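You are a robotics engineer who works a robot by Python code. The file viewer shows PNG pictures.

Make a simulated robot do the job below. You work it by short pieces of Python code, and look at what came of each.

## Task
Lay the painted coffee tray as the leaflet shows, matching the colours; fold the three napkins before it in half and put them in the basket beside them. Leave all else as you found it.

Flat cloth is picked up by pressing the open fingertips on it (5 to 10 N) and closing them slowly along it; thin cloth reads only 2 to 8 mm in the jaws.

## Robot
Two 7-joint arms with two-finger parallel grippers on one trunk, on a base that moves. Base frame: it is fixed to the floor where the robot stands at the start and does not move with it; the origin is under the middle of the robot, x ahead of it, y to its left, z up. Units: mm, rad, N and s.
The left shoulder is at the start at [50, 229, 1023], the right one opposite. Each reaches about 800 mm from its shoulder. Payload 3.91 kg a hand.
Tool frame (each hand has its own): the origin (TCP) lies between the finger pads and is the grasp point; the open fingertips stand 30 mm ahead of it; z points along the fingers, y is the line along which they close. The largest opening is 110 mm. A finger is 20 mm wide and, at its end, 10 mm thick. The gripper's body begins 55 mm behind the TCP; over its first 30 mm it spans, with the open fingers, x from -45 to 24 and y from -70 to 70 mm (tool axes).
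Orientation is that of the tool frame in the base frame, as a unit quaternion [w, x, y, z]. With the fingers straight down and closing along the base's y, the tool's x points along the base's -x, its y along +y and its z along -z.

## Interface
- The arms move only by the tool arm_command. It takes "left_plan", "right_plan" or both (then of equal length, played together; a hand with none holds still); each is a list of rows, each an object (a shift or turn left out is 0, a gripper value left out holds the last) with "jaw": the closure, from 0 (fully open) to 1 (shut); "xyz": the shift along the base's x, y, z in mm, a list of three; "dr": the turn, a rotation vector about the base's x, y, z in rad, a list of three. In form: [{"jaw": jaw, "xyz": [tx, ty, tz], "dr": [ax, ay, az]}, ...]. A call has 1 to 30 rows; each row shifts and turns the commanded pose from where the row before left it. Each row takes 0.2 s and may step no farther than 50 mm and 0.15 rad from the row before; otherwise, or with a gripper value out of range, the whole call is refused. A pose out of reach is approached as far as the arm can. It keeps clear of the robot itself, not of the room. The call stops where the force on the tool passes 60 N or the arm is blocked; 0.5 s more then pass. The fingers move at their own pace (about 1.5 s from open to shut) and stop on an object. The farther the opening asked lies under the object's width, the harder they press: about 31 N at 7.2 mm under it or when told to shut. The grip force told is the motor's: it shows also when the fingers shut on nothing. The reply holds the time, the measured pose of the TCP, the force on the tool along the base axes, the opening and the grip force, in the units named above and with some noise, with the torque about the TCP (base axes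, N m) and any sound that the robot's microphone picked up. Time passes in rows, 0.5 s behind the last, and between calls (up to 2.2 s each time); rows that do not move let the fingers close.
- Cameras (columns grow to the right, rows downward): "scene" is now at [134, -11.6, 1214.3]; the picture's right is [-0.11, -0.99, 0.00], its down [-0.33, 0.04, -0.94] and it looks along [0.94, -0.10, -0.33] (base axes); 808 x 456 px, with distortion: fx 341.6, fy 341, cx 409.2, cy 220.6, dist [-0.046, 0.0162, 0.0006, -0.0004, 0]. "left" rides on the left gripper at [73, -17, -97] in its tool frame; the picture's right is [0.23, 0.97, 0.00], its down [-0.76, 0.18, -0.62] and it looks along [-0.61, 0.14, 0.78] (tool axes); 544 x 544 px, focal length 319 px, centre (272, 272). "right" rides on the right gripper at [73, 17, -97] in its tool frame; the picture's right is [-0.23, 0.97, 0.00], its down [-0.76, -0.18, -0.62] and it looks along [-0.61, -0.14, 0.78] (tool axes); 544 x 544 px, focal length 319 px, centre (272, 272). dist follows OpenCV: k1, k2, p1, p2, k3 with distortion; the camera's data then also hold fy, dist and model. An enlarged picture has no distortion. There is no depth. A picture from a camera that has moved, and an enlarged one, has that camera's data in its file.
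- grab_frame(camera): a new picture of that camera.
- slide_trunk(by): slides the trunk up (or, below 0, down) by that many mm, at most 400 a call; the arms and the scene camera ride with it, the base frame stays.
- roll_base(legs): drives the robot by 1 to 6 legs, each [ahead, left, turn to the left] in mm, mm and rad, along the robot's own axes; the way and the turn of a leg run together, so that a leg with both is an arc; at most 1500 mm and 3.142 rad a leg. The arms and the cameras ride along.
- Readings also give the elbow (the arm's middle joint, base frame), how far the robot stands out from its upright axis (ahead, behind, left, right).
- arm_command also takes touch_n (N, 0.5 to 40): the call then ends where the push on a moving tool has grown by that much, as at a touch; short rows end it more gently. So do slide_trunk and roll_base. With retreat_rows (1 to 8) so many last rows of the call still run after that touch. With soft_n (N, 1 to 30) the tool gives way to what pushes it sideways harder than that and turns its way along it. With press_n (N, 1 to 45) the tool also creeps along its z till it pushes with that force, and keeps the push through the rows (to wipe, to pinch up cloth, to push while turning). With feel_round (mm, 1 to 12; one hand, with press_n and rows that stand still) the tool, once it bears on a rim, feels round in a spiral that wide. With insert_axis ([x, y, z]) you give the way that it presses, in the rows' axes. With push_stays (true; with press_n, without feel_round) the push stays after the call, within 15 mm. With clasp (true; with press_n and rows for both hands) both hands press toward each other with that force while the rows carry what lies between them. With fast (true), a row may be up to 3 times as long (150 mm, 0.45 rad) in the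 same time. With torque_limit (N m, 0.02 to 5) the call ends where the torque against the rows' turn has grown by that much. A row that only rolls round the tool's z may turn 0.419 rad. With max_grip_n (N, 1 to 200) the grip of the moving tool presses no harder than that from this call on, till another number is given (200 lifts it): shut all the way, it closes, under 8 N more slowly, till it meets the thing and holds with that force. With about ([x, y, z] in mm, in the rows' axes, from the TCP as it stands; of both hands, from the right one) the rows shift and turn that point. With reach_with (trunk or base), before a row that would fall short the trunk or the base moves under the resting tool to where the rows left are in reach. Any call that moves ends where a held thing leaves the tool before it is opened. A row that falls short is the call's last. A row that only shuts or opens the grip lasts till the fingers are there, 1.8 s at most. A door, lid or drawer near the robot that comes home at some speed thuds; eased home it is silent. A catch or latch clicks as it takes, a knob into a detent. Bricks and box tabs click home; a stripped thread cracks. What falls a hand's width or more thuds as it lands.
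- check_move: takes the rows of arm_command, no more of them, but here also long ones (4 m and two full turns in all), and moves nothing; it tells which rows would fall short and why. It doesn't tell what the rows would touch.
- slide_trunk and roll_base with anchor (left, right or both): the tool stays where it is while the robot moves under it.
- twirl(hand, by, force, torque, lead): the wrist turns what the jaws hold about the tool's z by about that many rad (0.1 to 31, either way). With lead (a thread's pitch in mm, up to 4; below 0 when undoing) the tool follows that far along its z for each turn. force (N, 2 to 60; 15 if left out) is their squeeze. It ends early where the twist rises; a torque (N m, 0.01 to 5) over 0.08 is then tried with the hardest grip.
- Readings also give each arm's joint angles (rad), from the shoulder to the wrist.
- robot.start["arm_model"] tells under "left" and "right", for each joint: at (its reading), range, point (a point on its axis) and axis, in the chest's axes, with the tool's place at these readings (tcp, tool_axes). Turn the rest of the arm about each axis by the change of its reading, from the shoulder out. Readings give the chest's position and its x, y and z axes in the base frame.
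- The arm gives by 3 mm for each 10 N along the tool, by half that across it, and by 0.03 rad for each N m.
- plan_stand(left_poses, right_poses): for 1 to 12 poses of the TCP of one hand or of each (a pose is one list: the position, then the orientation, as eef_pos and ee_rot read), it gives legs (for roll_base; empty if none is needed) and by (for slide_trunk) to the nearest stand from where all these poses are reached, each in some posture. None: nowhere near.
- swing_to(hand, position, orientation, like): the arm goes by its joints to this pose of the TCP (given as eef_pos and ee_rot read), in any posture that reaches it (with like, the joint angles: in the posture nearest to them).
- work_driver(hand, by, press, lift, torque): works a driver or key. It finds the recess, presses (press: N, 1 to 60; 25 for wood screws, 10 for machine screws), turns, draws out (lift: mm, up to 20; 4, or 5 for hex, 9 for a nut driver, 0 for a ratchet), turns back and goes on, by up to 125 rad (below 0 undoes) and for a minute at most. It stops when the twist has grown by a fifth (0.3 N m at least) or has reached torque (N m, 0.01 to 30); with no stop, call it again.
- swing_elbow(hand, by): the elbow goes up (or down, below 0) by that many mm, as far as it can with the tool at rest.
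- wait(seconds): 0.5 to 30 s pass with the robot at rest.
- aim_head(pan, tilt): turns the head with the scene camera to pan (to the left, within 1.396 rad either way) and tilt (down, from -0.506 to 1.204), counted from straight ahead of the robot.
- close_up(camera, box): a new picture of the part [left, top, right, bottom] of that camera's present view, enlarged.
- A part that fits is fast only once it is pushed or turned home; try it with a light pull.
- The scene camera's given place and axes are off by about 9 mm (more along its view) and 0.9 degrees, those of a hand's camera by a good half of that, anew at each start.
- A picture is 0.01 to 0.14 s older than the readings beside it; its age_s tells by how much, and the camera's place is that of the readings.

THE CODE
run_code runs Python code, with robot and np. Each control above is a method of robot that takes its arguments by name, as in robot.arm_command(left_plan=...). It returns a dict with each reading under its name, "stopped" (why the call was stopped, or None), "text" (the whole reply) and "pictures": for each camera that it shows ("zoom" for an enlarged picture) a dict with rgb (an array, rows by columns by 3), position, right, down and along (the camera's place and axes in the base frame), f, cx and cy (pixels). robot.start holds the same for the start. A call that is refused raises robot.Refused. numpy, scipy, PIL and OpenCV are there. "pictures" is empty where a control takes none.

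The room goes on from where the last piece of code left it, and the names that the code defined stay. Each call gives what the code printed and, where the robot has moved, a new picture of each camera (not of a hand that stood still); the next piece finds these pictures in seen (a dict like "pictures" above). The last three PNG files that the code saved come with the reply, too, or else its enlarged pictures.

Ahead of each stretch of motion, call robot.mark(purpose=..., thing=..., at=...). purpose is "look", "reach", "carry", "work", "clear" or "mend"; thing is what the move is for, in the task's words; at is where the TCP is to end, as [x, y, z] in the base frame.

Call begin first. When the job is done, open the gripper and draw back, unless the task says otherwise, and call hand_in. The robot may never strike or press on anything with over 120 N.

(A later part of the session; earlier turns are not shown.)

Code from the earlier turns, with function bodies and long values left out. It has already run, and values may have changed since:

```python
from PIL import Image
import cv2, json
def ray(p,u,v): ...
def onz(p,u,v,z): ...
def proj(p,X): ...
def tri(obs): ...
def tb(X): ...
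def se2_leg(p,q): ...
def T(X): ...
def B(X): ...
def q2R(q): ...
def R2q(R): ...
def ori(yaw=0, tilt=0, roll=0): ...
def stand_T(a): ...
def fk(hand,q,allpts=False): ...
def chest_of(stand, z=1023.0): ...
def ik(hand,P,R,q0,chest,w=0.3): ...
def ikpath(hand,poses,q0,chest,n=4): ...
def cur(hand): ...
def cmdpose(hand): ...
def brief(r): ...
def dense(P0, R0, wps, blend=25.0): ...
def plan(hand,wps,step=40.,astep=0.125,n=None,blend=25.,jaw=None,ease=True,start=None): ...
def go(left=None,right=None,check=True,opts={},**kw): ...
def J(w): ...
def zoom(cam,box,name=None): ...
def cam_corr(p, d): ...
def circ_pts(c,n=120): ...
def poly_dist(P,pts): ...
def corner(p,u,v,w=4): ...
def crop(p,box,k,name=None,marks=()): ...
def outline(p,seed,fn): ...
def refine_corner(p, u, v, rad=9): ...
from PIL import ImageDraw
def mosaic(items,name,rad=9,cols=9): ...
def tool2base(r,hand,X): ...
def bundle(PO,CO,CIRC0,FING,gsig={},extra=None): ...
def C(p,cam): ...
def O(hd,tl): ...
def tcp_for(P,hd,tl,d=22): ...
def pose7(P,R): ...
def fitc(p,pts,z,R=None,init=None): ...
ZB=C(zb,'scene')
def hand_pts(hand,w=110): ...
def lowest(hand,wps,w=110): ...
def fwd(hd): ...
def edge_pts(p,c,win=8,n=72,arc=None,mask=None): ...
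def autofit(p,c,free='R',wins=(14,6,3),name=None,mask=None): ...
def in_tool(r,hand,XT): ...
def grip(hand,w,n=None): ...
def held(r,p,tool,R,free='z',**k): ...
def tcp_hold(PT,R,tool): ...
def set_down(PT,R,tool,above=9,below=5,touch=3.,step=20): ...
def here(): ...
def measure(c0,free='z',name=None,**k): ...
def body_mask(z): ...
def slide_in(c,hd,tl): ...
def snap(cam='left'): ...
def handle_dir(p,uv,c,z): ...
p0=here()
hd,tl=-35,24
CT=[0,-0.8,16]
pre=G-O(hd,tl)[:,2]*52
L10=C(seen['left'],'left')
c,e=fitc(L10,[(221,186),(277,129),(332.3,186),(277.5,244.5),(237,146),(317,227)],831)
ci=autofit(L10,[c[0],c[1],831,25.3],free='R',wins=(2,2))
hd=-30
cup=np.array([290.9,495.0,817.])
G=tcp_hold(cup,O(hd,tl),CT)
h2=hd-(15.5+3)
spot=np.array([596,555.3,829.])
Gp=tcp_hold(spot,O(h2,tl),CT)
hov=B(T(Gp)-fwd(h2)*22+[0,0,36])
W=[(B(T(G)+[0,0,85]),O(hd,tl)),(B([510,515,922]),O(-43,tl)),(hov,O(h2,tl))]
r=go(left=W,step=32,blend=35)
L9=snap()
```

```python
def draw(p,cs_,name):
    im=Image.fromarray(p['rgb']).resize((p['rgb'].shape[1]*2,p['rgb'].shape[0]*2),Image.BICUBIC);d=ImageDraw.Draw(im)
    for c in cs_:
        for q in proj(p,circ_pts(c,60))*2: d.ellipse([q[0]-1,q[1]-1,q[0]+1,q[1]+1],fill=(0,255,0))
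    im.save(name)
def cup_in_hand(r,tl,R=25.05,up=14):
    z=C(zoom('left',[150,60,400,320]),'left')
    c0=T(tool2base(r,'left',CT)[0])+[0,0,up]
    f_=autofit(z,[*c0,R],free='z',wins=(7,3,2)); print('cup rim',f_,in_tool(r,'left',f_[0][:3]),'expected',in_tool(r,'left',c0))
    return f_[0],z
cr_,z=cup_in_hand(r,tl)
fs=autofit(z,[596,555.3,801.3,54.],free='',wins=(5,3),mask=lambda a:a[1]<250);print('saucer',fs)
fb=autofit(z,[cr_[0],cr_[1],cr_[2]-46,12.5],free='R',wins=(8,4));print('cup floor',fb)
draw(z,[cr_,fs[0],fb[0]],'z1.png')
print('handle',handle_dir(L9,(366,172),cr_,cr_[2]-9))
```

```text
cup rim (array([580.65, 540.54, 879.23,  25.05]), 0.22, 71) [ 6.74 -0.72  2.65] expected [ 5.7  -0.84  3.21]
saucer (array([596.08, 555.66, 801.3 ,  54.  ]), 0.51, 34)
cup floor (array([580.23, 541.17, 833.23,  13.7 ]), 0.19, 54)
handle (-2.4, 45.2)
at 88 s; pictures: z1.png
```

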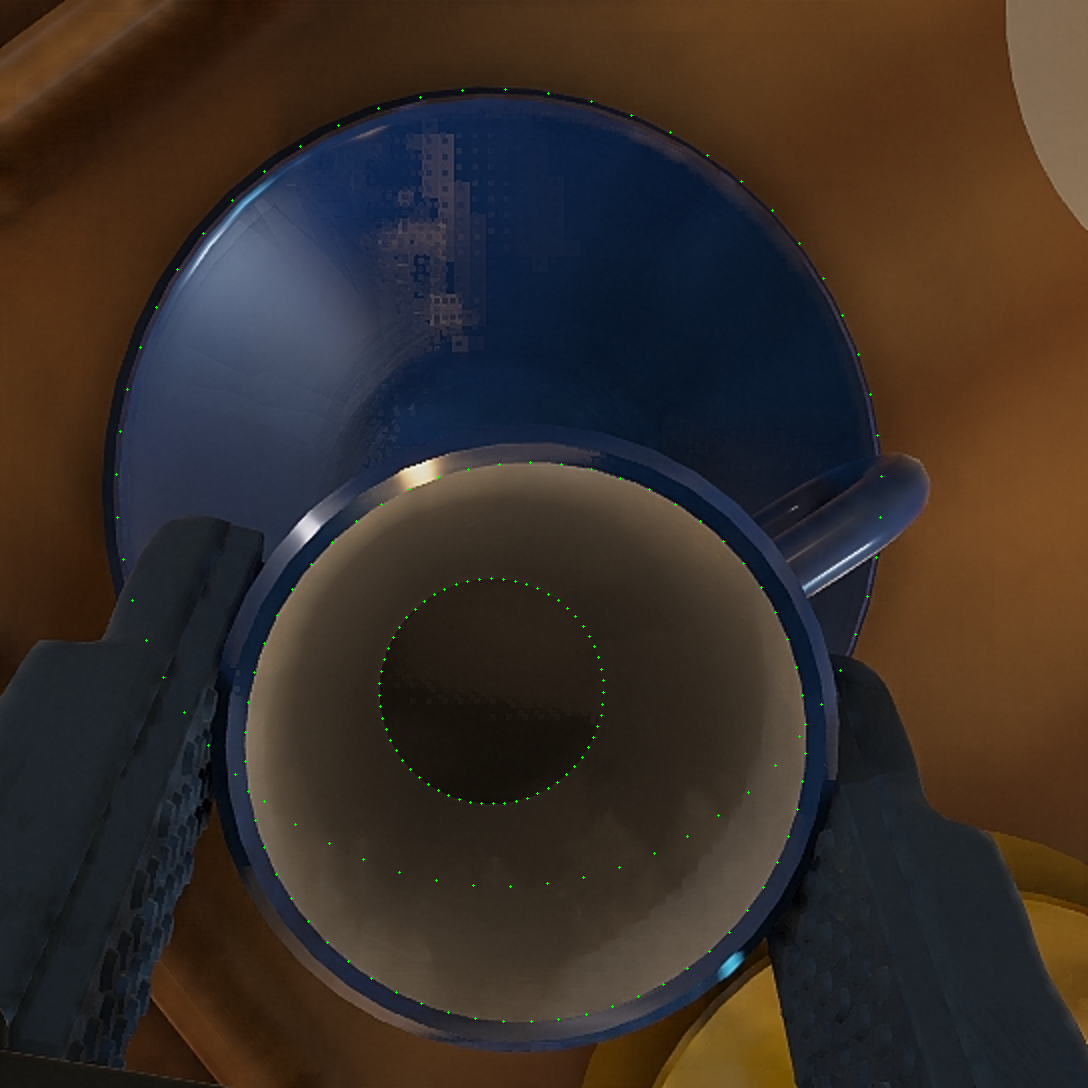

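```python
r=set_down([596.3,555.2,842],O(h2,tl),in_tool(r,'left',cr_[:3]),above=9,below=8)
print('rim z',T(tool2base(r,'left',[6.74,-.72,2.65])[0]))
```

```text
left T [592.01 549.55 850.  ] z [ 0.3   0.27 -0.91] y [ 0.66 -0.75 -0.  ] F [-0.02 -0.3   0.  ] w 55.0 g 11.2 q [ 1.53  1.41 -1.52  1.21 -1.54  1.16 -0.11]
right T [1049.17 -342.74  988.6 ] z [ 0.01  0.   -1.  ] y [-0.59  0.81 -0.  ] F [-0.09  0.11  0.1 ] w 110.0 g 0.2 q [ 2.17  1.41 -1.68  2.05 -1.26  1.95 -2.46]
base [ 564.83 -237.4 ] -0.947 chest z 1023.8 t 89.1 stopped None ["left joints allow a turn about the tool's z of: [2.793, -2.967]"]
left T [591.85 550.06 843.8 ] z [ 0.31  0.27 -0.91] y [ 0.66 -0.75  0.  ] F [-0.06 -0.7   0.7 ] w 55.0 g 12.0 q [ 1.51  1.41 -1.52  1.2  -1.53  1.14 -0.12]
right T [1049.15 -342.94  988.4 ] z [ 0.01  0.   -1.  ] y [-0.59  0.81 -0.  ] F [-0.21 -0.08  0.  ] w 110.0 g 0.0 q [ 2.17  1.41 -1.68  2.05 -1.26  1.95 -2.46]
base [ 564.83 -237.4 ] -0.947 chest z 1023.8 t 90.7 stopped stopped in row 5 (left hand): the force on the tool changed by as much as was asked; the commanded pose now lies on the row's line, as far along as the tool got ["left joints allow a turn about the tool's z of: [2.793, -2.967]", "stopped in row 5 (left hand): the force on the tool changed by as much as was asked; the commanded pose now lies on the row's line, as far along as the tool got"]
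rim z [596.78 555.41 844.13]
at 91 s; pictures: scene, left
```

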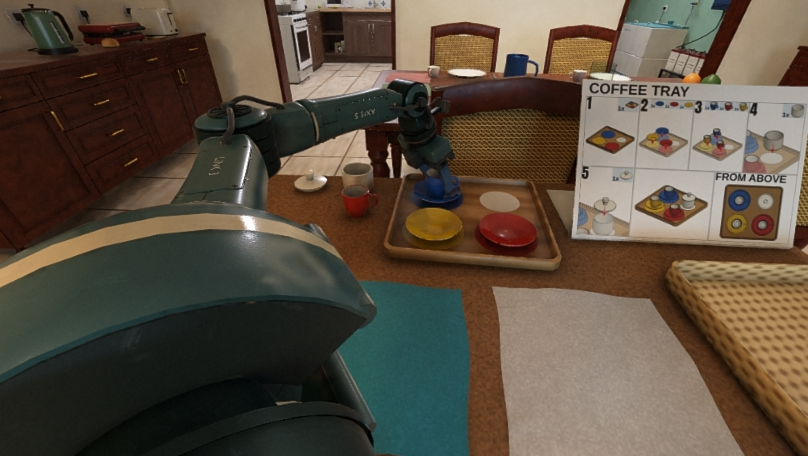

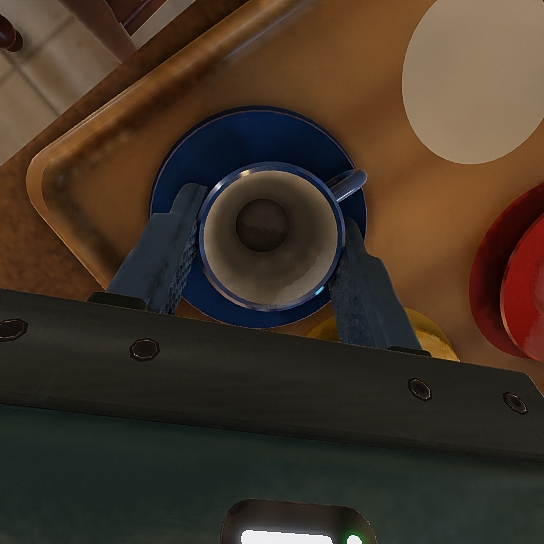

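```python
def release(thing,w,back=50):
    P,R_=cur('left')
    robot.mark(purpose='clear',thing=thing,at=[float(v) for v in P-R_[:,2]*back])
    grip('left',w)
    return (P-R_[:,2]*back,R_)
wp=release('blue cup',80,58)
go(left=[wp],step=25)
hd=-42
cup=np.array([427.4,485.5,817.]); G=tcp_hold(cup,O(hd,tl),CT); pre=G-O(hd,tl)[:,2]*55
robot.mark(purpose='reach',thing='red cup',at=[float(v) for v in G])
W=[(B([490,495,900]),O(-45,tl)),(pre,O(hd,tl))]
r=go(left=W,blend=45,step=32)
def cup_measure(c0,R=25.05):
    z=C(zoom('left',[150,60,400,310]),'left')
    hsv=cv2.cvtColor(z['rgb'],cv2.COLOR_RGB2HSV)
    best=None
    for dx in (-3,0,3):
        for dy in (-3,0,3):
            f_=autofit(z,[c0[0]+dx,c0[1]+dy,831,R],free='',wins=(8,4,2))
            sc=f_[1]+(72-f_[2])*.01
            if best is None or sc<best[0]: best=(sc,f_)
    f_=autofit(z,best[1][0],free='z',wins=(3,2)); print('cup',f_); draw(z,[f_[0]],'z1.png')
    return f_[0],z
c,z=cup_measure(cup)
```

```text
left T [591.86 550.16 843.8 ] z [ 0.31  0.27 -0.91] y [ 0.66 -0.75  0.  ] F [-0.14 -0.49  0.5 ] w 80.0 g 0.0 q [ 1.51  1.41 -1.52  1.2  -1.53  1.14 -0.12]
right T [1049.16 -342.84  988.5 ] z [ 0.01  0.   -1.  ] y [-0.59  0.81 -0.  ] F [-0.02 -0.2   0.2 ] w 110.0 g 0.1 q [ 2.17  1.41 -1.68  2.05 -1.26  1.95 -2.46]
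base [ 564.83 -237.4 ] -0.947 chest z 1023.8 t 91.5 stopped None ['left_mean force: [-0.08, -0.52, 0.55]', 'right_mean force: [-0.09, -0.1, 0.1]', "left joints allow a turn about the tool's z of: [2.793, -2.967]"]
left T [573.36 533.39 896.2 ] z [ 0.31  0.27 -0.91] y [ 0.66 -0.75  0.  ] F [-0.21 -0.08  0.1 ] w 80.0 g 0.0 q [ 1.59  1.48 -1.44  1.3  -1.57  1.29 -0.09]
right T [1049.17 -342.74  988.5 ] z [ 0.01  0.   -1.  ] y [-0.59  0.81 -0.  ] F [-0.22 -0.18  0.2 ] w 110.0 g 0.1 q [ 2.17  1.41 -1.68  2.05 -1.26  1.95 -2.46]
base [ 564.83 -237.4 ] -0.947 chest z 1023.8 t 92.7 stopped None ["left joints allow a turn about the tool's z of: [2.793, -2.967]"]
left T [408.17 462.56 881.2 ] z [ 0.27  0.3  -0.91] y [ 0.74 -0.67  0.  ] F [ 0.29 -0.12  0.5 ] w 80.0 g 0.0 q [ 1.61  2.   -1.49  1.65 -1.51  1.27 -0.15]
right T [1049.06 -342.83  988.6 ] z [ 0.01  0.   -1.  ] y [-0.59  0.81 -0.  ] F [-0.11 -0.09  0.  ] w 110.0 g 0.1 q [ 2.18  1.41 -1.69  2.05 -1.25  1.95 -2.46]
base [ 564.83 -237.4 ] -0.947 chest z 1023.2 t 94.7 stopped None ["left joints allow a turn about the tool's z of: [2.793, -3.142]"]
cup (array([427.86, 484.75, 830.84,  25.05]), 0.21, 72)
at 95 s; pictures: scene, left, z1.png
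```

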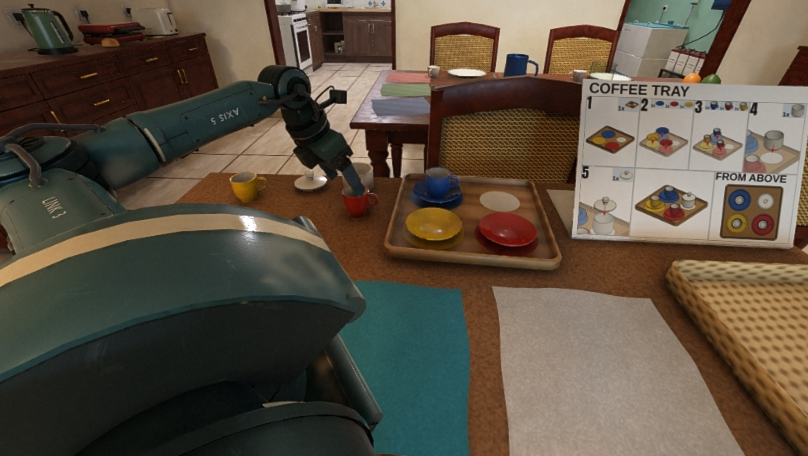

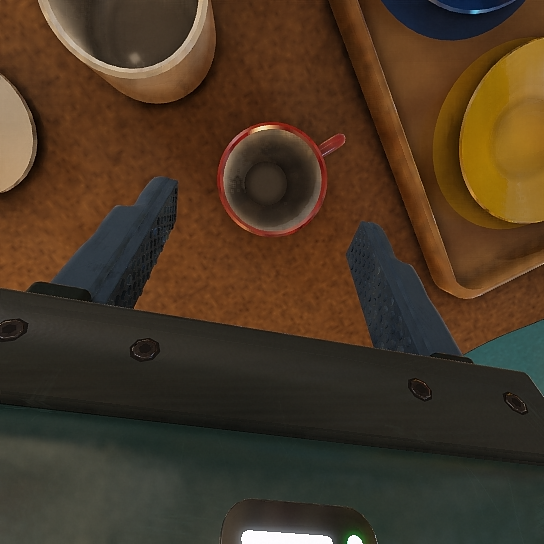

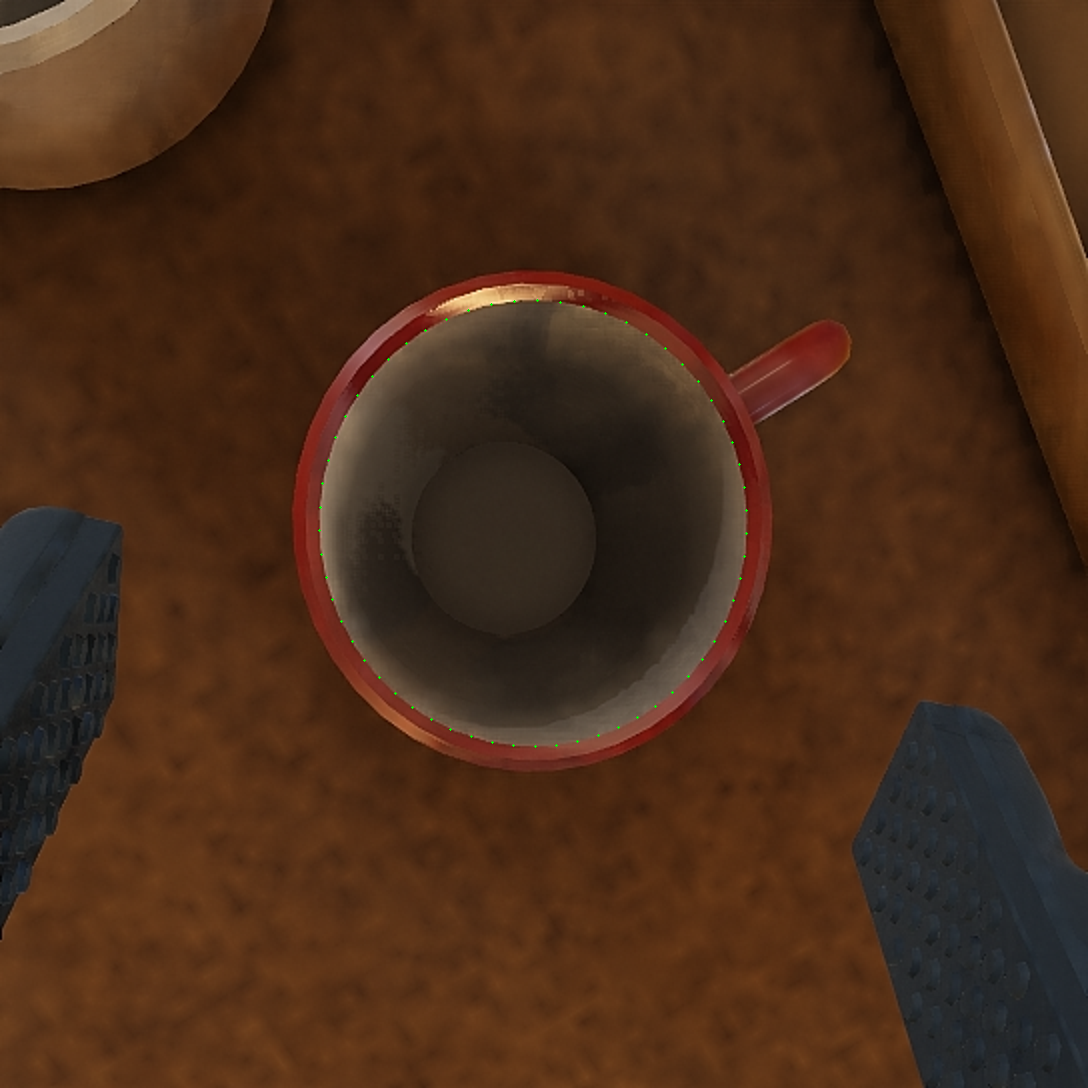

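```python
ha=handle_dir(z,(424,167),c,822)[0];print(ha); assert -10<ha<15
hd=min(-38,ha-43)
G=tcp_hold([c[0],c[1],817.],O(hd,tl),CT)
r=go(left=[(G-O(hd,tl)[:,2]*30,O(hd,tl)),(G,O(hd,tl))],step=16,blend=8)
r=grip('left',0,14); assert 48<r['left_grip_width']<60
h2=hd-(ha+3)
spot=np.array([728.5,418.5,830.]); Gp=tcp_hold(spot,O(h2,tl),CT); hov=B(T(Gp)-fwd(h2)*22+[0,0,32])
robot.mark(purpose='carry',thing='red cup',at=[float(v) for v in Gp])
W=[(B(T(G)+[0,-5,62]),O(hd,tl)),(B([600,425,893]),O((hd+h2)/2,tl)),(hov,O(h2,tl))]
r=go(left=W,step=32,blend=35)
cr_,z=cup_in_hand(r,tl)
fs=autofit(z,[728.5,418.5,801.3,54.],free='',wins=(5,3),mask=lambda a:a[1]<250);print('saucer',fs)
draw(z,[cr_,fs[0]],'z1.png')
```

```text
1.2
left T [423.81 478.66 830.7 ] z [ 0.27  0.3  -0.91] y [ 0.74 -0.67  0.  ] F [ 0.09 -0.11  0.2 ] w 80.0 g 0.1 q [ 1.57  1.94 -1.63  1.59 -1.51  1.1  -0.15]
right T [1049.07 -342.73  988.5 ] z [ 0.01  0.   -1.  ] y [-0.59  0.81 -0.  ] F [-0.11 -0.09  0.2 ] w 110.0 g 0.2 q [ 2.18  1.41 -1.69  2.05 -1.25  1.95 -2.46]
base [ 564.83 -237.4 ] -0.947 chest z 1023.2 t 96.0 stopped None ["left joints allow a turn about the tool's z of: [2.793, -3.142]"]
left T [423.71 478.67 830.9 ] z [ 0.27  0.3  -0.91] y [ 0.74 -0.67 -0.  ] F [0.01 0.1  0.3 ] w 54.8 g 11.7 q [ 1.56  1.94 -1.63  1.59 -1.51  1.1  -0.15]
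right T [1049.06 -342.83  988.5 ] z [ 0.01  0.   -1.  ] y [-0.59  0.81 -0.  ] F [-0.21 -0.08  0.1 ] w 110.0 g 0.1 q [ 2.18  1.41 -1.69  2.05 -1.25  1.95 -2.46]
base [ 564.83 -237.4 ] -0.947 chest z 1023.2 t 97.8 stopped None ['left_mean force: [0.03, -0.08, 0.26]', 'right_mean force: [-0.17, -0.06, 0.07]', "left joints allow a turn about the tool's z of: [2.793, -3.142]"]
left T [708.21 397.27 876.2 ] z [ 0.3   0.28 -0.91] y [ 0.69 -0.72  0.  ] F [-0.02 -0.3  -0.5 ] w 54.8 g 11.9 q [ 1.56  1.35 -1.48  1.8  -1.79  1.3   0.6 ]
right T [1049.07 -342.73  988.4 ] z [ 0.01  0.   -1.  ] y [-0.59  0.81 -0.  ] F [-0.1   0.01  0.1 ] w 110.0 g 0.0 q [ 2.16  1.41 -1.67  2.05 -1.26  1.95 -2.46]
base [ 564.83 -237.4 ] -0.947 chest z 1023.6 t 100.9 stopped None ["left joints allow a turn about the tool's z of: [3.491, -2.269]"]
cup rim (array([713.01, 402.97, 876.77,  25.05]), 0.24, 72) [ 6.99 -0.79  2.51] expected [ 5.72 -0.78  3.22]
saucer (array([728.81, 418.08, 801.3 ,  54.  ]), 0.61, 34)
at 101 s; pictures: scene, left, z1.png
```

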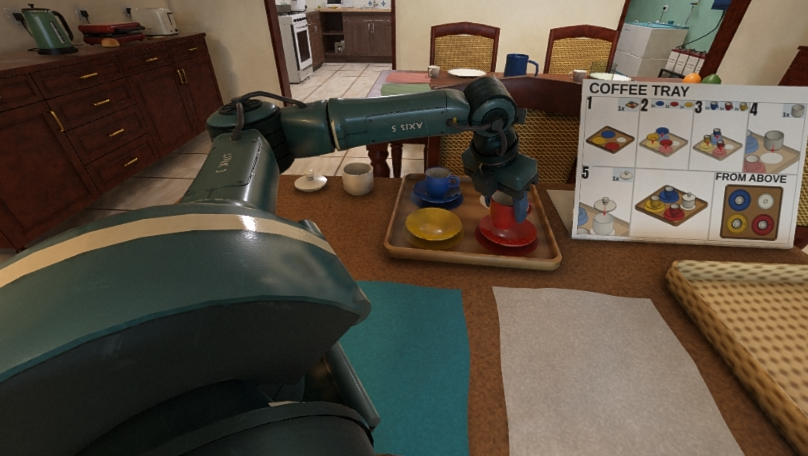

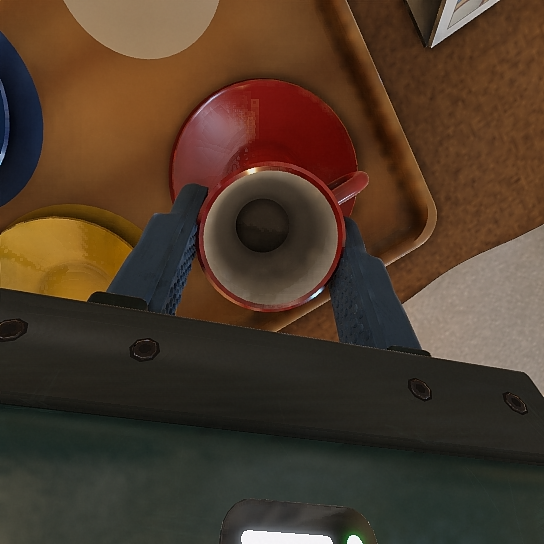

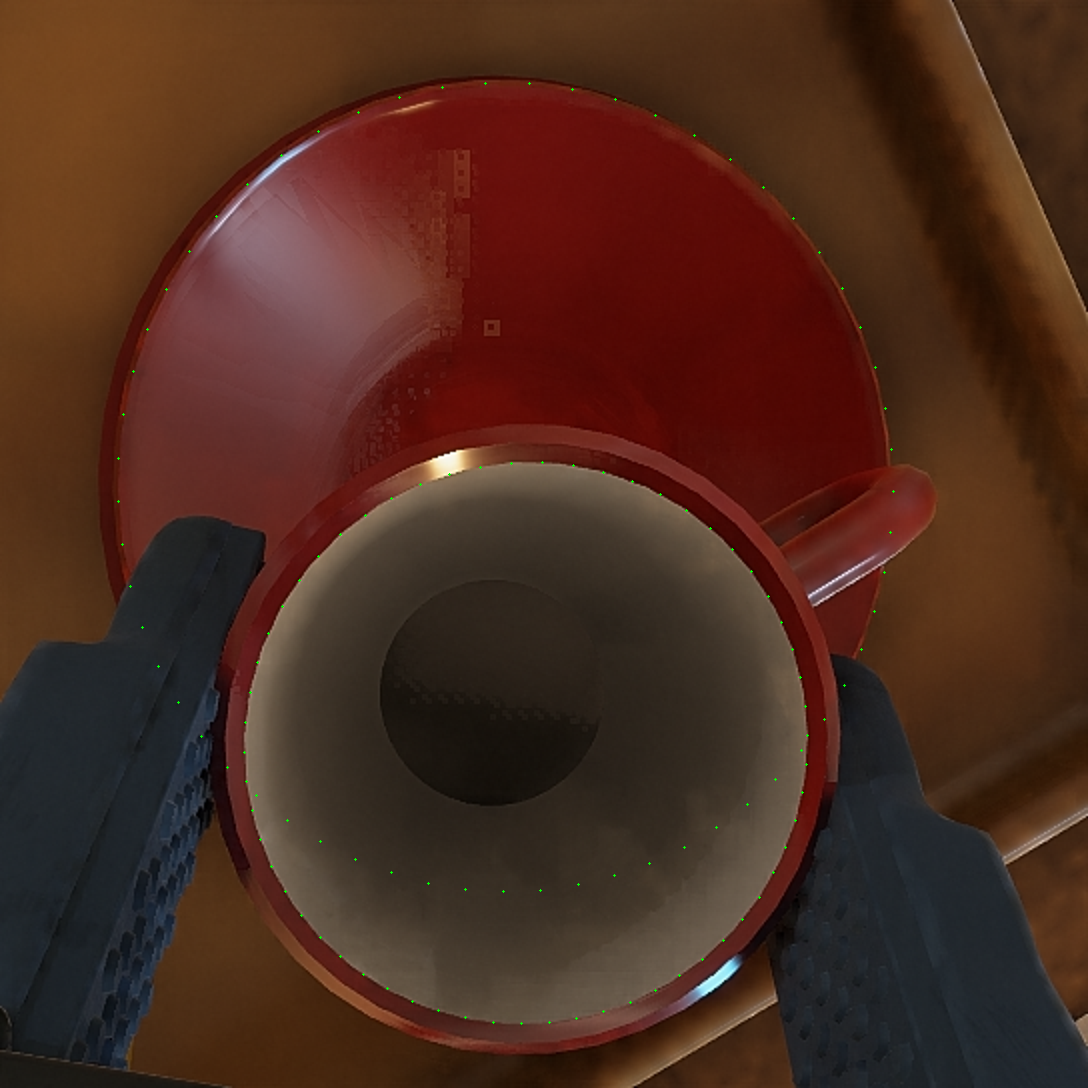

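```python
r=set_down([*fs[0][:2],843.5],O(h2,tl),in_tool(r,'left',cr_[:3]),above=8,below=6)
rz=T(tool2base(r,'left',[6.9,-.75,2.55])[0]);print('rim',rz)
assert r['stopped'] and 841<rz[2]<847
wp=release('red cup',80,58)
go(left=[wp],step=25)
hd=-25
cup=np.array([168.8,526,817.]); G=tcp_hold(cup,O(hd,tl),CT); pre=G-O(hd,tl)[:,2]*55
robot.mark(purpose='reach',thing='yellow cup',at=[float(v) for v in G])
W=[(B([430,430,902]),O(-35,tl)),(B([200,485,897]),O(hd,tl)),(pre,O(hd,tl))]
r=go(left=W,blend=45)
c,z=cup_measure(cup)
```

```text
left T [723.52 411.8  850.1 ] z [ 0.29  0.28 -0.91] y [ 0.69 -0.72 -0.01] F [-0.23 -0.38 -0.8 ] w 54.8 g 12.0 q [ 1.51  1.29 -1.5   1.71 -1.81  1.24  0.59]
right T [1049.17 -342.74  988.5 ] z [ 0.01  0.   -1.  ] y [-0.59  0.81 -0.  ] F [-0.32 -0.18  0.2 ] w 110.0 g 0.1 q [ 2.16  1.41 -1.67  2.05 -1.26  1.95 -2.46]
base [ 564.83 -237.4 ] -0.947 chest z 1023.6 t 102.1 stopped None ["left joints allow a turn about the tool's z of: [3.491, -2.443]"]
left T [723.94 411.96 843.1 ] z [ 0.29  0.28 -0.91] y [ 0.69 -0.72 -0.01] F [-0.03 -0.4   0.8 ] w 54.8 g 11.9 q [ 1.5   1.29 -1.5   1.7  -1.82  1.22  0.59]
right T [1049.06 -342.83  988.4 ] z [ 0.01  0.   -1.  ] y [-0.59  0.81 -0.  ] F [-0.22 -0.18  0.  ] w 110.0 g 0.1 q [ 2.16  1.41 -1.67  2.05 -1.26  1.95 -2.46]
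base [ 564.83 -237.4 ] -0.947 chest z 1023.6 t 103.7 stopped stopped in row 6 (left hand): the force on the tool changed by as much as was asked; the commanded pose now lies on the row's line, as far along as the tool got ["left joints allow a turn about the tool's z of: [3.491, -2.443]", "stopped in row 6 (left hand): the force on the tool changed by as much as was asked; the commanded pose now lies on the row's line, as far along as the tool got"]
rim [728.71 417.59 843.55]
left T [723.94 411.96 843.1 ] z [ 0.29  0.28 -0.91] y [ 0.69 -0.72 -0.01] F [-0.12 -0.29  0.4 ] w 79.8 g 0.1 q [ 1.5   1.29 -1.5   1.7  -1.82  1.22  0.59]
right T [1049.16 -342.84  988.5 ] z [ 0.01  0.   -1.  ] y [-0.59  0.81 -0.  ] F [-0.12 -0.19  0.1 ] w 110.0 g 0.0 q [ 2.16  1.41 -1.67  2.05 -1.26  1.95 -2.46]
base [ 564.83 -237.4 ] -0.947 chest z 1023.6 t 104.4 stopped None ['left_mean force: [0.0, -0.31, 0.48]', 'right_mean force: [-0.16, -0.13, 0.04]', "left joints allow a turn about the tool's z of: [3.491, -2.443]"]
left T [707.03 395.06 896.4 ] z [ 0.29  0.28 -0.92] y [ 0.69 -0.72 -0.  ] F [ 0.1  -0.01  0.2 ] w 79.8 g 0.2 q [ 1.58  1.35 -1.43  1.8  -1.77  1.37  0.59]
right T [1049.17 -342.74  988.5 ] z [ 0.01  0.   -1.  ] y [-0.59  0.81 -0.  ] F [-0.11 -0.09  0.1 ] w 110.0 g 0.0 q [ 2.16  1.41 -1.67  2.05 -1.26  1.95 -2.46]
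base [ 564.83 -237.4 ] -0.947 chest z 1023.6 t 105.7 stopped None ["left joints allow a turn about the tool's z of: [3.491, -2.269]"]
left T [156.72 499.47 881.7 ] z [ 0.18  0.36 -0.92] y [ 0.91 -0.42  0.01] F [-0.32 -0.28  0.2 ] w 79.8 g 0.0 q [ 1.66  2.01 -1.43  0.87 -1.49  1.39 -0.65]
right T [1049.06 -342.83  988.5 ] z [ 0.01  0.   -1.  ] y [-0.59  0.81 -0.  ] F [-0.01 -0.1   0.  ] w 110.0 g 0.0 q [ 2.16  1.41 -1.67  2.05 -1.26  1.95 -2.46]
base [ 564.83 -237.4 ] -0.947 chest z 1023.6 t 109.3 stopped None ["left joints allow a turn about the tool's z of: [2.269, -3.665]"]
cup (array([169.81, 525.45, 831.38,  25.05]), 0.22, 72)
at 109 s; pictures: scene, left, z1.png
```

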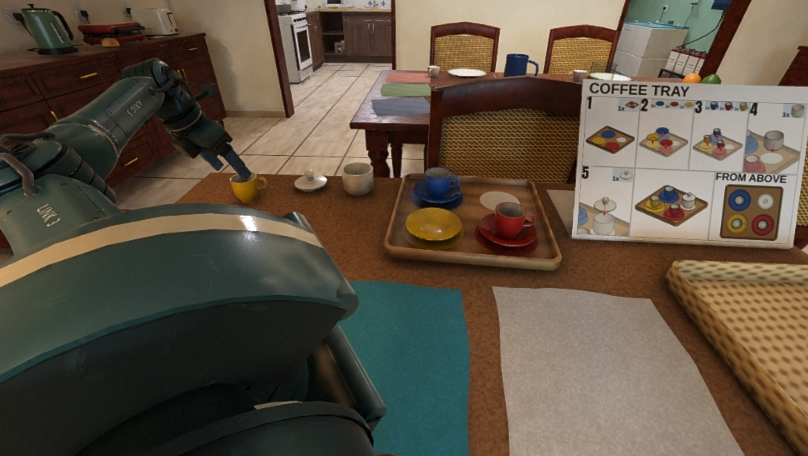

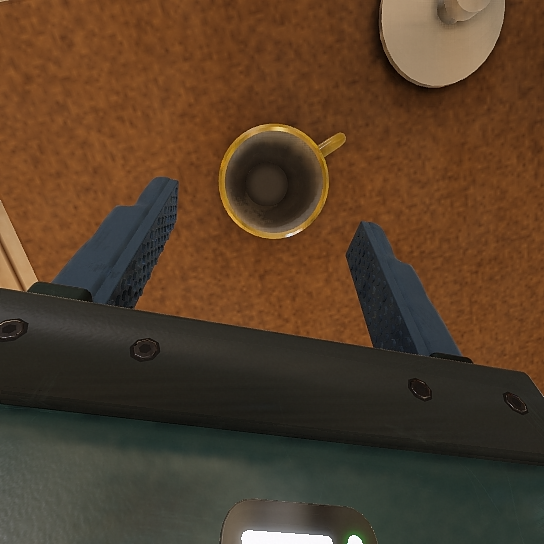

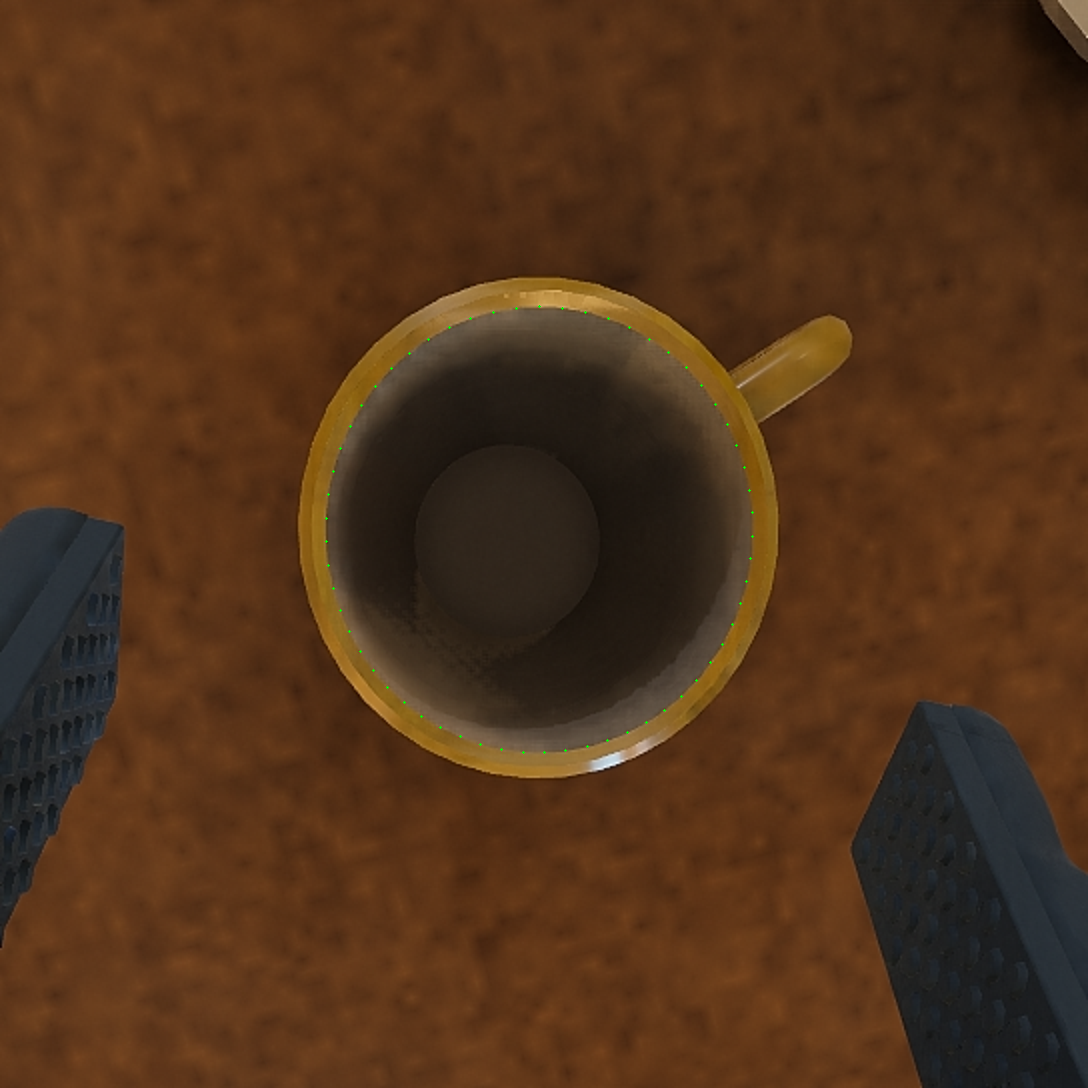

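```python
ha=handle_dir(z,(424,165),c,822)[0];print(ha); assert 10<ha<30
G=tcp_hold([c[0],c[1],817.3],O(hd,tl),CT)
r=go(left=[(G-O(hd,tl)[:,2]*30,O(hd,tl)),(G,O(hd,tl))],step=16,blend=8)
r=grip('left',0,14); assert 48<r['left_grip_width']<60
h2=hd-(ha+3)
spot=np.array([588.8,425.3,830.]); Gp=tcp_hold(spot,O(h2,tl),CT); hov=B(T(Gp)-fwd(h2)*22+[0,0,32])
robot.mark(purpose='carry',thing='yellow cup',at=[float(v) for v in Gp])
W=[(B(T(G)+[8,-10,55]),O(hd,tl)),(B([470,420,886]),O(h2+5,tl)),(hov,O(h2,tl))]
r=go(left=W,step=32,blend=35)
cr_,z=cup_in_hand(r,tl)
fs=autofit(z,[588.8,425.3,801.3,54.],free='',wins=(5,3),mask=lambda a:a[1]<250);print('saucer',fs)
draw(z,[cr_,fs[0]],'z1.png')
```

```text
19.9
left T [167.07 519.71 831.6 ] z [ 0.17  0.37 -0.91] y [ 0.91 -0.42  0.  ] F [-0.21 -0.08  0.3 ] w 79.8 g 0.2 q [ 1.75  1.95 -1.66  0.78 -1.41  1.25 -0.69]
right T [1049.07 -342.63  988.5 ] z [ 0.01  0.   -1.  ] y [-0.59  0.81 -0.  ] F [-0.11 -0.09  0.  ] w 110.0 g 0.0 q [ 2.16  1.41 -1.67  2.05 -1.26  1.95 -2.46]
base [ 564.83 -237.4 ] -0.947 chest z 1023.6 t 110.6 stopped None ["left joints allow a turn about the tool's z of: [2.269, -3.665]"]
left T [167.17 519.8  831.9 ] z [ 0.17  0.37 -0.91] y [ 0.91 -0.42  0.  ] F [-0.09  0.11  0.2 ] w 55.0 g 11.4 q [ 1.75  1.95 -1.66  0.79 -1.41  1.25 -0.69]
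right T [1049.07 -342.73  988.5 ] z [ 0.01  0.   -1.  ] y [-0.59  0.81 -0.  ] F [-0.01 -0.1   0.  ] w 110.0 g 0.1 q [ 2.16  1.41 -1.67  2.05 -1.26  1.95 -2.46]
base [ 564.83 -237.4 ] -0.947 chest z 1023.6 t 112.4 stopped None ['left_mean force: [-0.17, -0.03, 0.27]', 'right_mean force: [-0.03, -0.12, -0.03]', "left joints allow a turn about the tool's z of: [2.269, -3.665]"]
left T [567.4  405.25 876.7 ] z [ 0.31  0.27 -0.91] y [ 0.67 -0.74  0.01] F [-0.32 -0.18 -0.3 ] w 55.0 g 11.6 q [ 1.61  1.77 -1.52  1.93 -1.66  1.25  0.28]
right T [1049.07 -342.73  988.6 ] z [ 0.01  0.   -1.  ] y [-0.59  0.81 -0.  ] F [-0.22 -0.18  0.1 ] w 110.0 g 0.0 q [ 2.16  1.42 -1.67  2.05 -1.26  1.95 -2.46]
base [ 564.83 -237.4 ] -0.947 chest z 1025.5 t 116.1 stopped None ["left joints allow a turn about the tool's z of: [3.142, -2.618]"]
cup rim (array([571.67, 409.84, 876.99,  25.05]), 0.25, 72) [ 5.81 -0.54  2.29] expected [ 5.74 -0.7   3.23]
saucer (array([589.31, 425.23, 801.3 ,  54.  ]), 0.49, 34)
at 116 s; pictures: scene, left, z1.png
```

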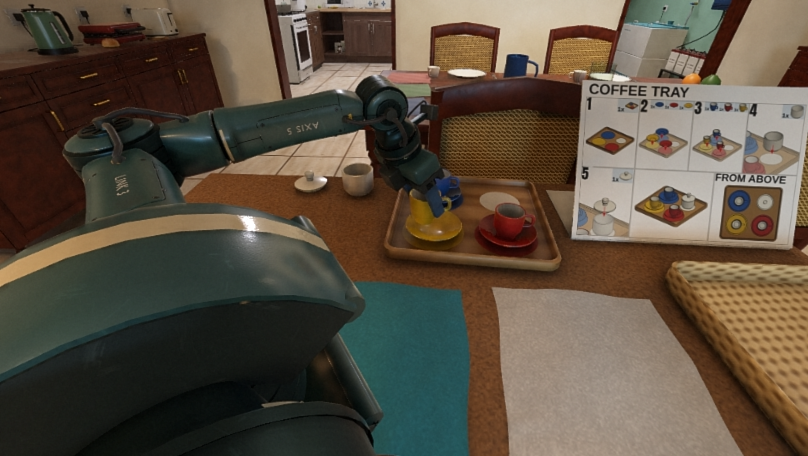

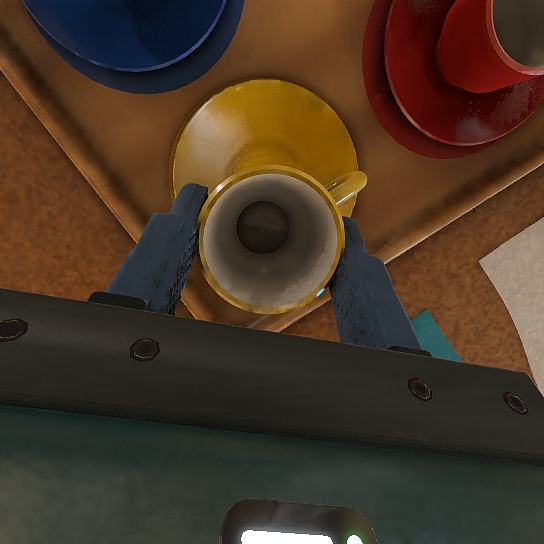

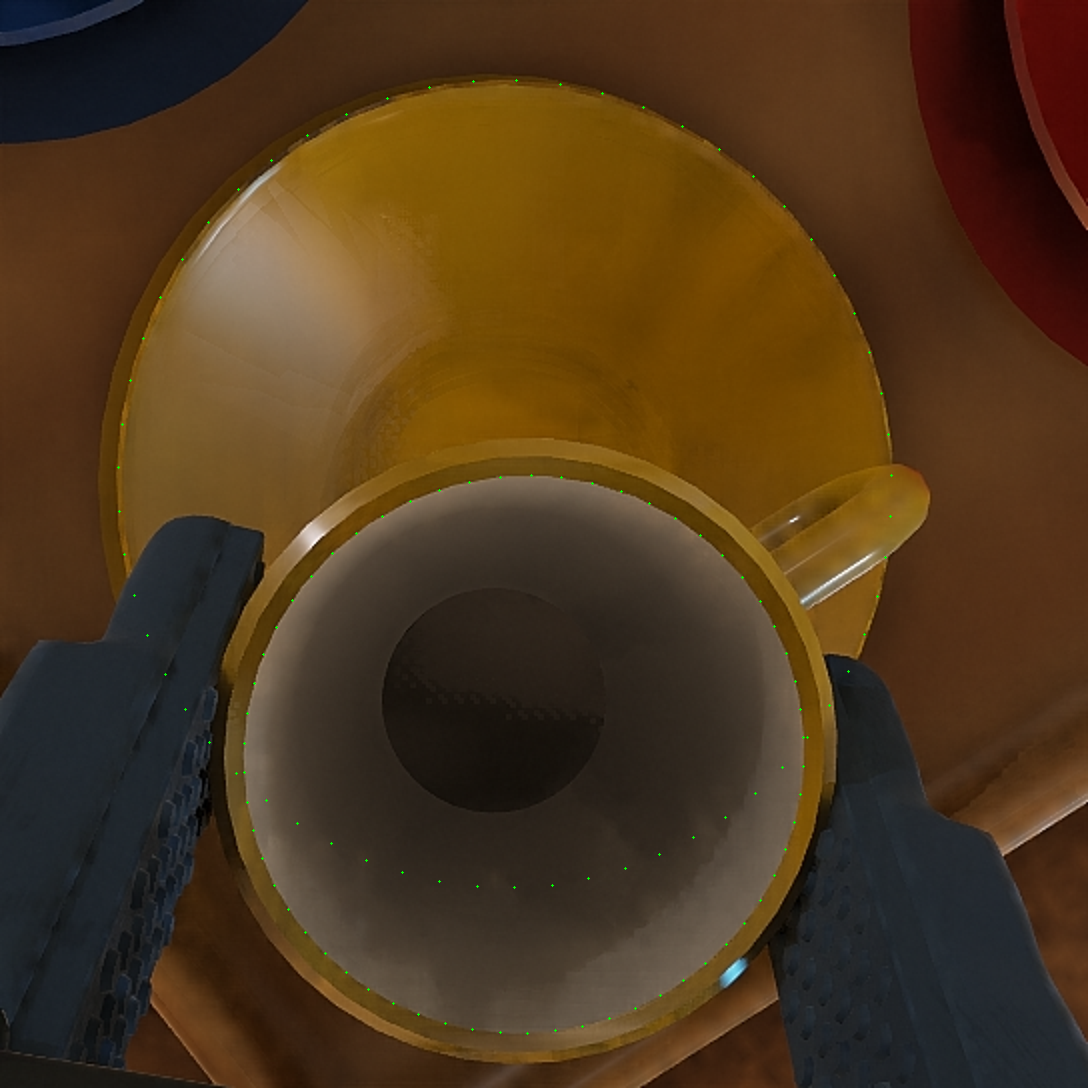

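```python
r=set_down([*fs[0][:2],843.5],O(h2,tl),in_tool(r,'left',cr_[:3]),above=8,below=6)
rz=T(tool2base(r,'left',[5.8,-.55,2.3])[0]);print('rim',rz)
assert r['stopped'] and 841<rz[2]<847
wp=release('yellow cup',80,58)
go(left=[wp],step=25)
hd=-20
bowl=np.array([412.5,589.5,814.]); G=tcp_hold(bowl,O(hd,tl),CT); pre=G-O(hd,tl)[:,2]*58
robot.mark(purpose='reach',thing='sugar bowl',at=[float(v) for v in G])
W=[(B([430,480,902]),O(-30,tl)),(pre,O(hd,tl))]
r=go(left=W,blend=45,step=32,jaw={0.3:J(100)})
```

```text
left T [584.23 421.16 851.1 ] z [ 0.31  0.27 -0.91] y [ 0.67 -0.74  0.01] F [-0.04 -0.5  -0.6 ] w 55.0 g 11.8 q [ 1.57  1.71 -1.57  1.86 -1.68  1.16  0.29]
right T [1049.17 -342.74  988.5 ] z [ 0.01  0.   -1.  ] y [-0.59  0.81 -0.  ] F [-0.02 -0.2   0.2 ] w 110.0 g 0.0 q [ 2.16  1.42 -1.67  2.05 -1.26  1.95 -2.46]
base [ 564.83 -237.4 ] -0.947 chest z 1025.5 t 117.2 stopped None ["left joints allow a turn about the tool's z of: [3.142, -2.618]"]
left T [584.77 420.41 844.  ] z [ 0.31  0.27 -0.91] y [ 0.67 -0.74  0.01] F [-0.34 -0.47  0.2 ] w 55.0 g 12.0 q [ 1.55  1.71 -1.58  1.86 -1.69  1.13  0.29]
right T [1049.06 -342.83  988.4 ] z [ 0.01  0.   -1.  ] y [-0.59  0.81 -0.  ] F [-0.01 -0.1   0.1 ] w 110.0 g 0.1 q [ 2.16  1.42 -1.67  2.05 -1.26  1.95 -2.46]
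base [ 564.83 -237.4 ] -0.947 chest z 1025.4 t 118.8 stopped stopped in row 5 (left hand): the force on the tool changed by as much as was asked; the commanded pose now lies on the row's line, as far along as the tool got ["left joints allow a turn about the tool's z of: [3.142, -2.618]", "stopped in row 5 (left hand): the force on the tool changed by as much as was asked; the commanded pose now lies on the row's line, as far along as the tool got"]
rim [589.02 425.   844.28]
left T [584.77 420.41 844.  ] z [ 0.31  0.27 -0.91] y [ 0.67 -0.74  0.01] F [-0.23 -0.38  0.1 ] w 80.0 g 0.1 q [ 1.55  1.71 -1.58  1.86 -1.69  1.13  0.29]
right T [1049.06 -342.83  988.5 ] z [ 0.01  0.   -1.  ] y [-0.59  0.81 -0.  ] F [-0.12 -0.19  0.2 ] w 110.0 g 0.0 q [ 2.16  1.42 -1.67  2.05 -1.26  1.95 -2.46]
base [ 564.83 -237.4 ] -0.947 chest z 1025.5 t 119.6 stopped None ['left_mean force: [-0.26, -0.38, 0.03]', 'right_mean force: [-0.1, -0.14, 0.1]', "left joints allow a turn about the tool's z of: [3.142, -2.618]"]
left T [566.04 404.56 897.1 ] z [ 0.31  0.27 -0.91] y [ 0.67 -0.74  0.01] F [-0.1   0.01  0.  ] w 80.0 g 0.1 q [ 1.6   1.77 -1.45  1.93 -1.63  1.3   0.27]
right T [1049.06 -342.83  988.5 ] z [ 0.01  0.   -1.  ] y [-0.59  0.81 -0.  ] F [-0.11 -0.09  0.2 ] w 110.0 g 0.0 q [ 2.16  1.42 -1.67  2.05 -1.26  1.95 -2.46]
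base [ 564.83 -237.4 ] -0.947 chest z 1025.5 t 120.8 stopped None ["left joints allow a turn about the tool's z of: [3.142, -2.618]"]
left T [403.52 560.95 881.1 ] z [ 0.14  0.38 -0.92] y [ 0.94 -0.34  0.  ] F [ 0.19 -0.12 -0.2 ] w 100.0 g 0.0 q [ 1.58  1.72 -1.48  1.23 -1.65  1.26  0.11]
right T [1049.16 -342.84  988.5 ] z [ 0.01  0.   -1.  ] y [-0.59  0.81 -0.  ] F [-0.2   0.02  0.1 ] w 110.0 g 0.0 q [ 2.16  1.41 -1.67  2.05 -1.26  1.95 -2.46]
base [ 564.83 -237.4 ] -0.947 chest z 1024.6 t 123.1 stopped None ["left joints allow a turn about the tool's z of: [2.967, -2.793]"]
at 123 s; pictures: scene, left
```

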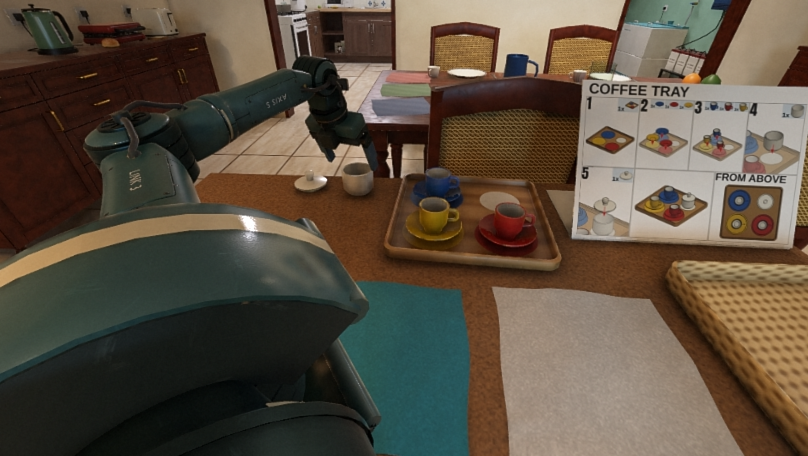

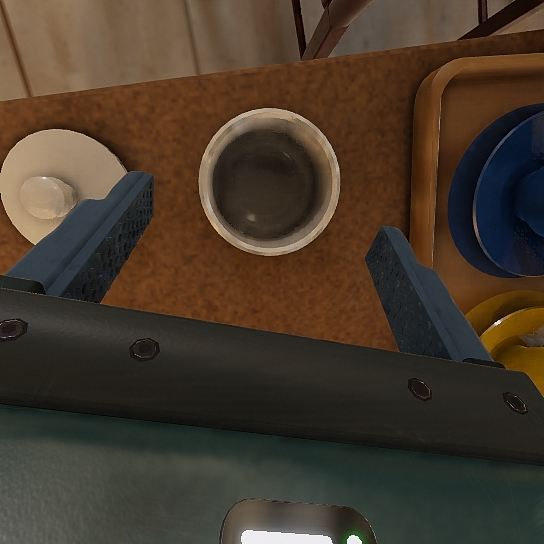

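```python
L11=C(seen['left'],'left');R11=r
z=C(zoom('left',[150,60,400,310]),'left')
c,e=fitc(L11,[(198.5,181),(270,108),(340.5,181),(270,256),(219,128),(320,234)],831);print(c,e)
f_=autofit(z,c,free='R',wins=(3,2));print(f_); cbowl=f_[0]
draw(z,[cbowl],'z1.png')
zl_=C(zoom('left',[0,110,160,270],'z2.png'),'left')
lidpts=[(0,185),(10,150),(50,129),(90,137),(127,170),(10,218),(33,244)]
for zz in (785,788,791): print(fitc(L11,lidpts,zz), fitc(L10,[(129,10),(140,50),(170,79),(210,88),(245,75),(267,42),(271,10)],zz))
print('knob',tri([(L11,42,198),(ZB,371,91)]), T(tri([(L11,42,198),(ZB,371,91)])[0]))
zk=zoom('scene',[285,155,385,205],'z3.png')
```

```text
[411.75 587.06 831.    36.29] 0.31
(array([411.82, 586.94, 831.  ,  36.09]), 0.23, 72)
(array([290.54, 596.36, 785.  ,  39.46]), 0.42) (array([292.76, 597.83, 785.  ,  39.12]), 0.72)
(array([292.05, 596.27, 788.  ,  38.91]), 0.42) (array([292.52, 596.5 , 788.  ,  38.56]), 0.72)
(array([293.56, 596.18, 791.  ,  38.35]), 0.42) (array([292.28, 595.17, 791.  ,  38.01]), 0.72)
knob (array([805.64, -93.45, 817.64]), [0.8251480569927914, 0.8251480569925109]) [294.28 596.94 817.64]
at 123 s; pictures: z1.png, z2.png, z3.png
```

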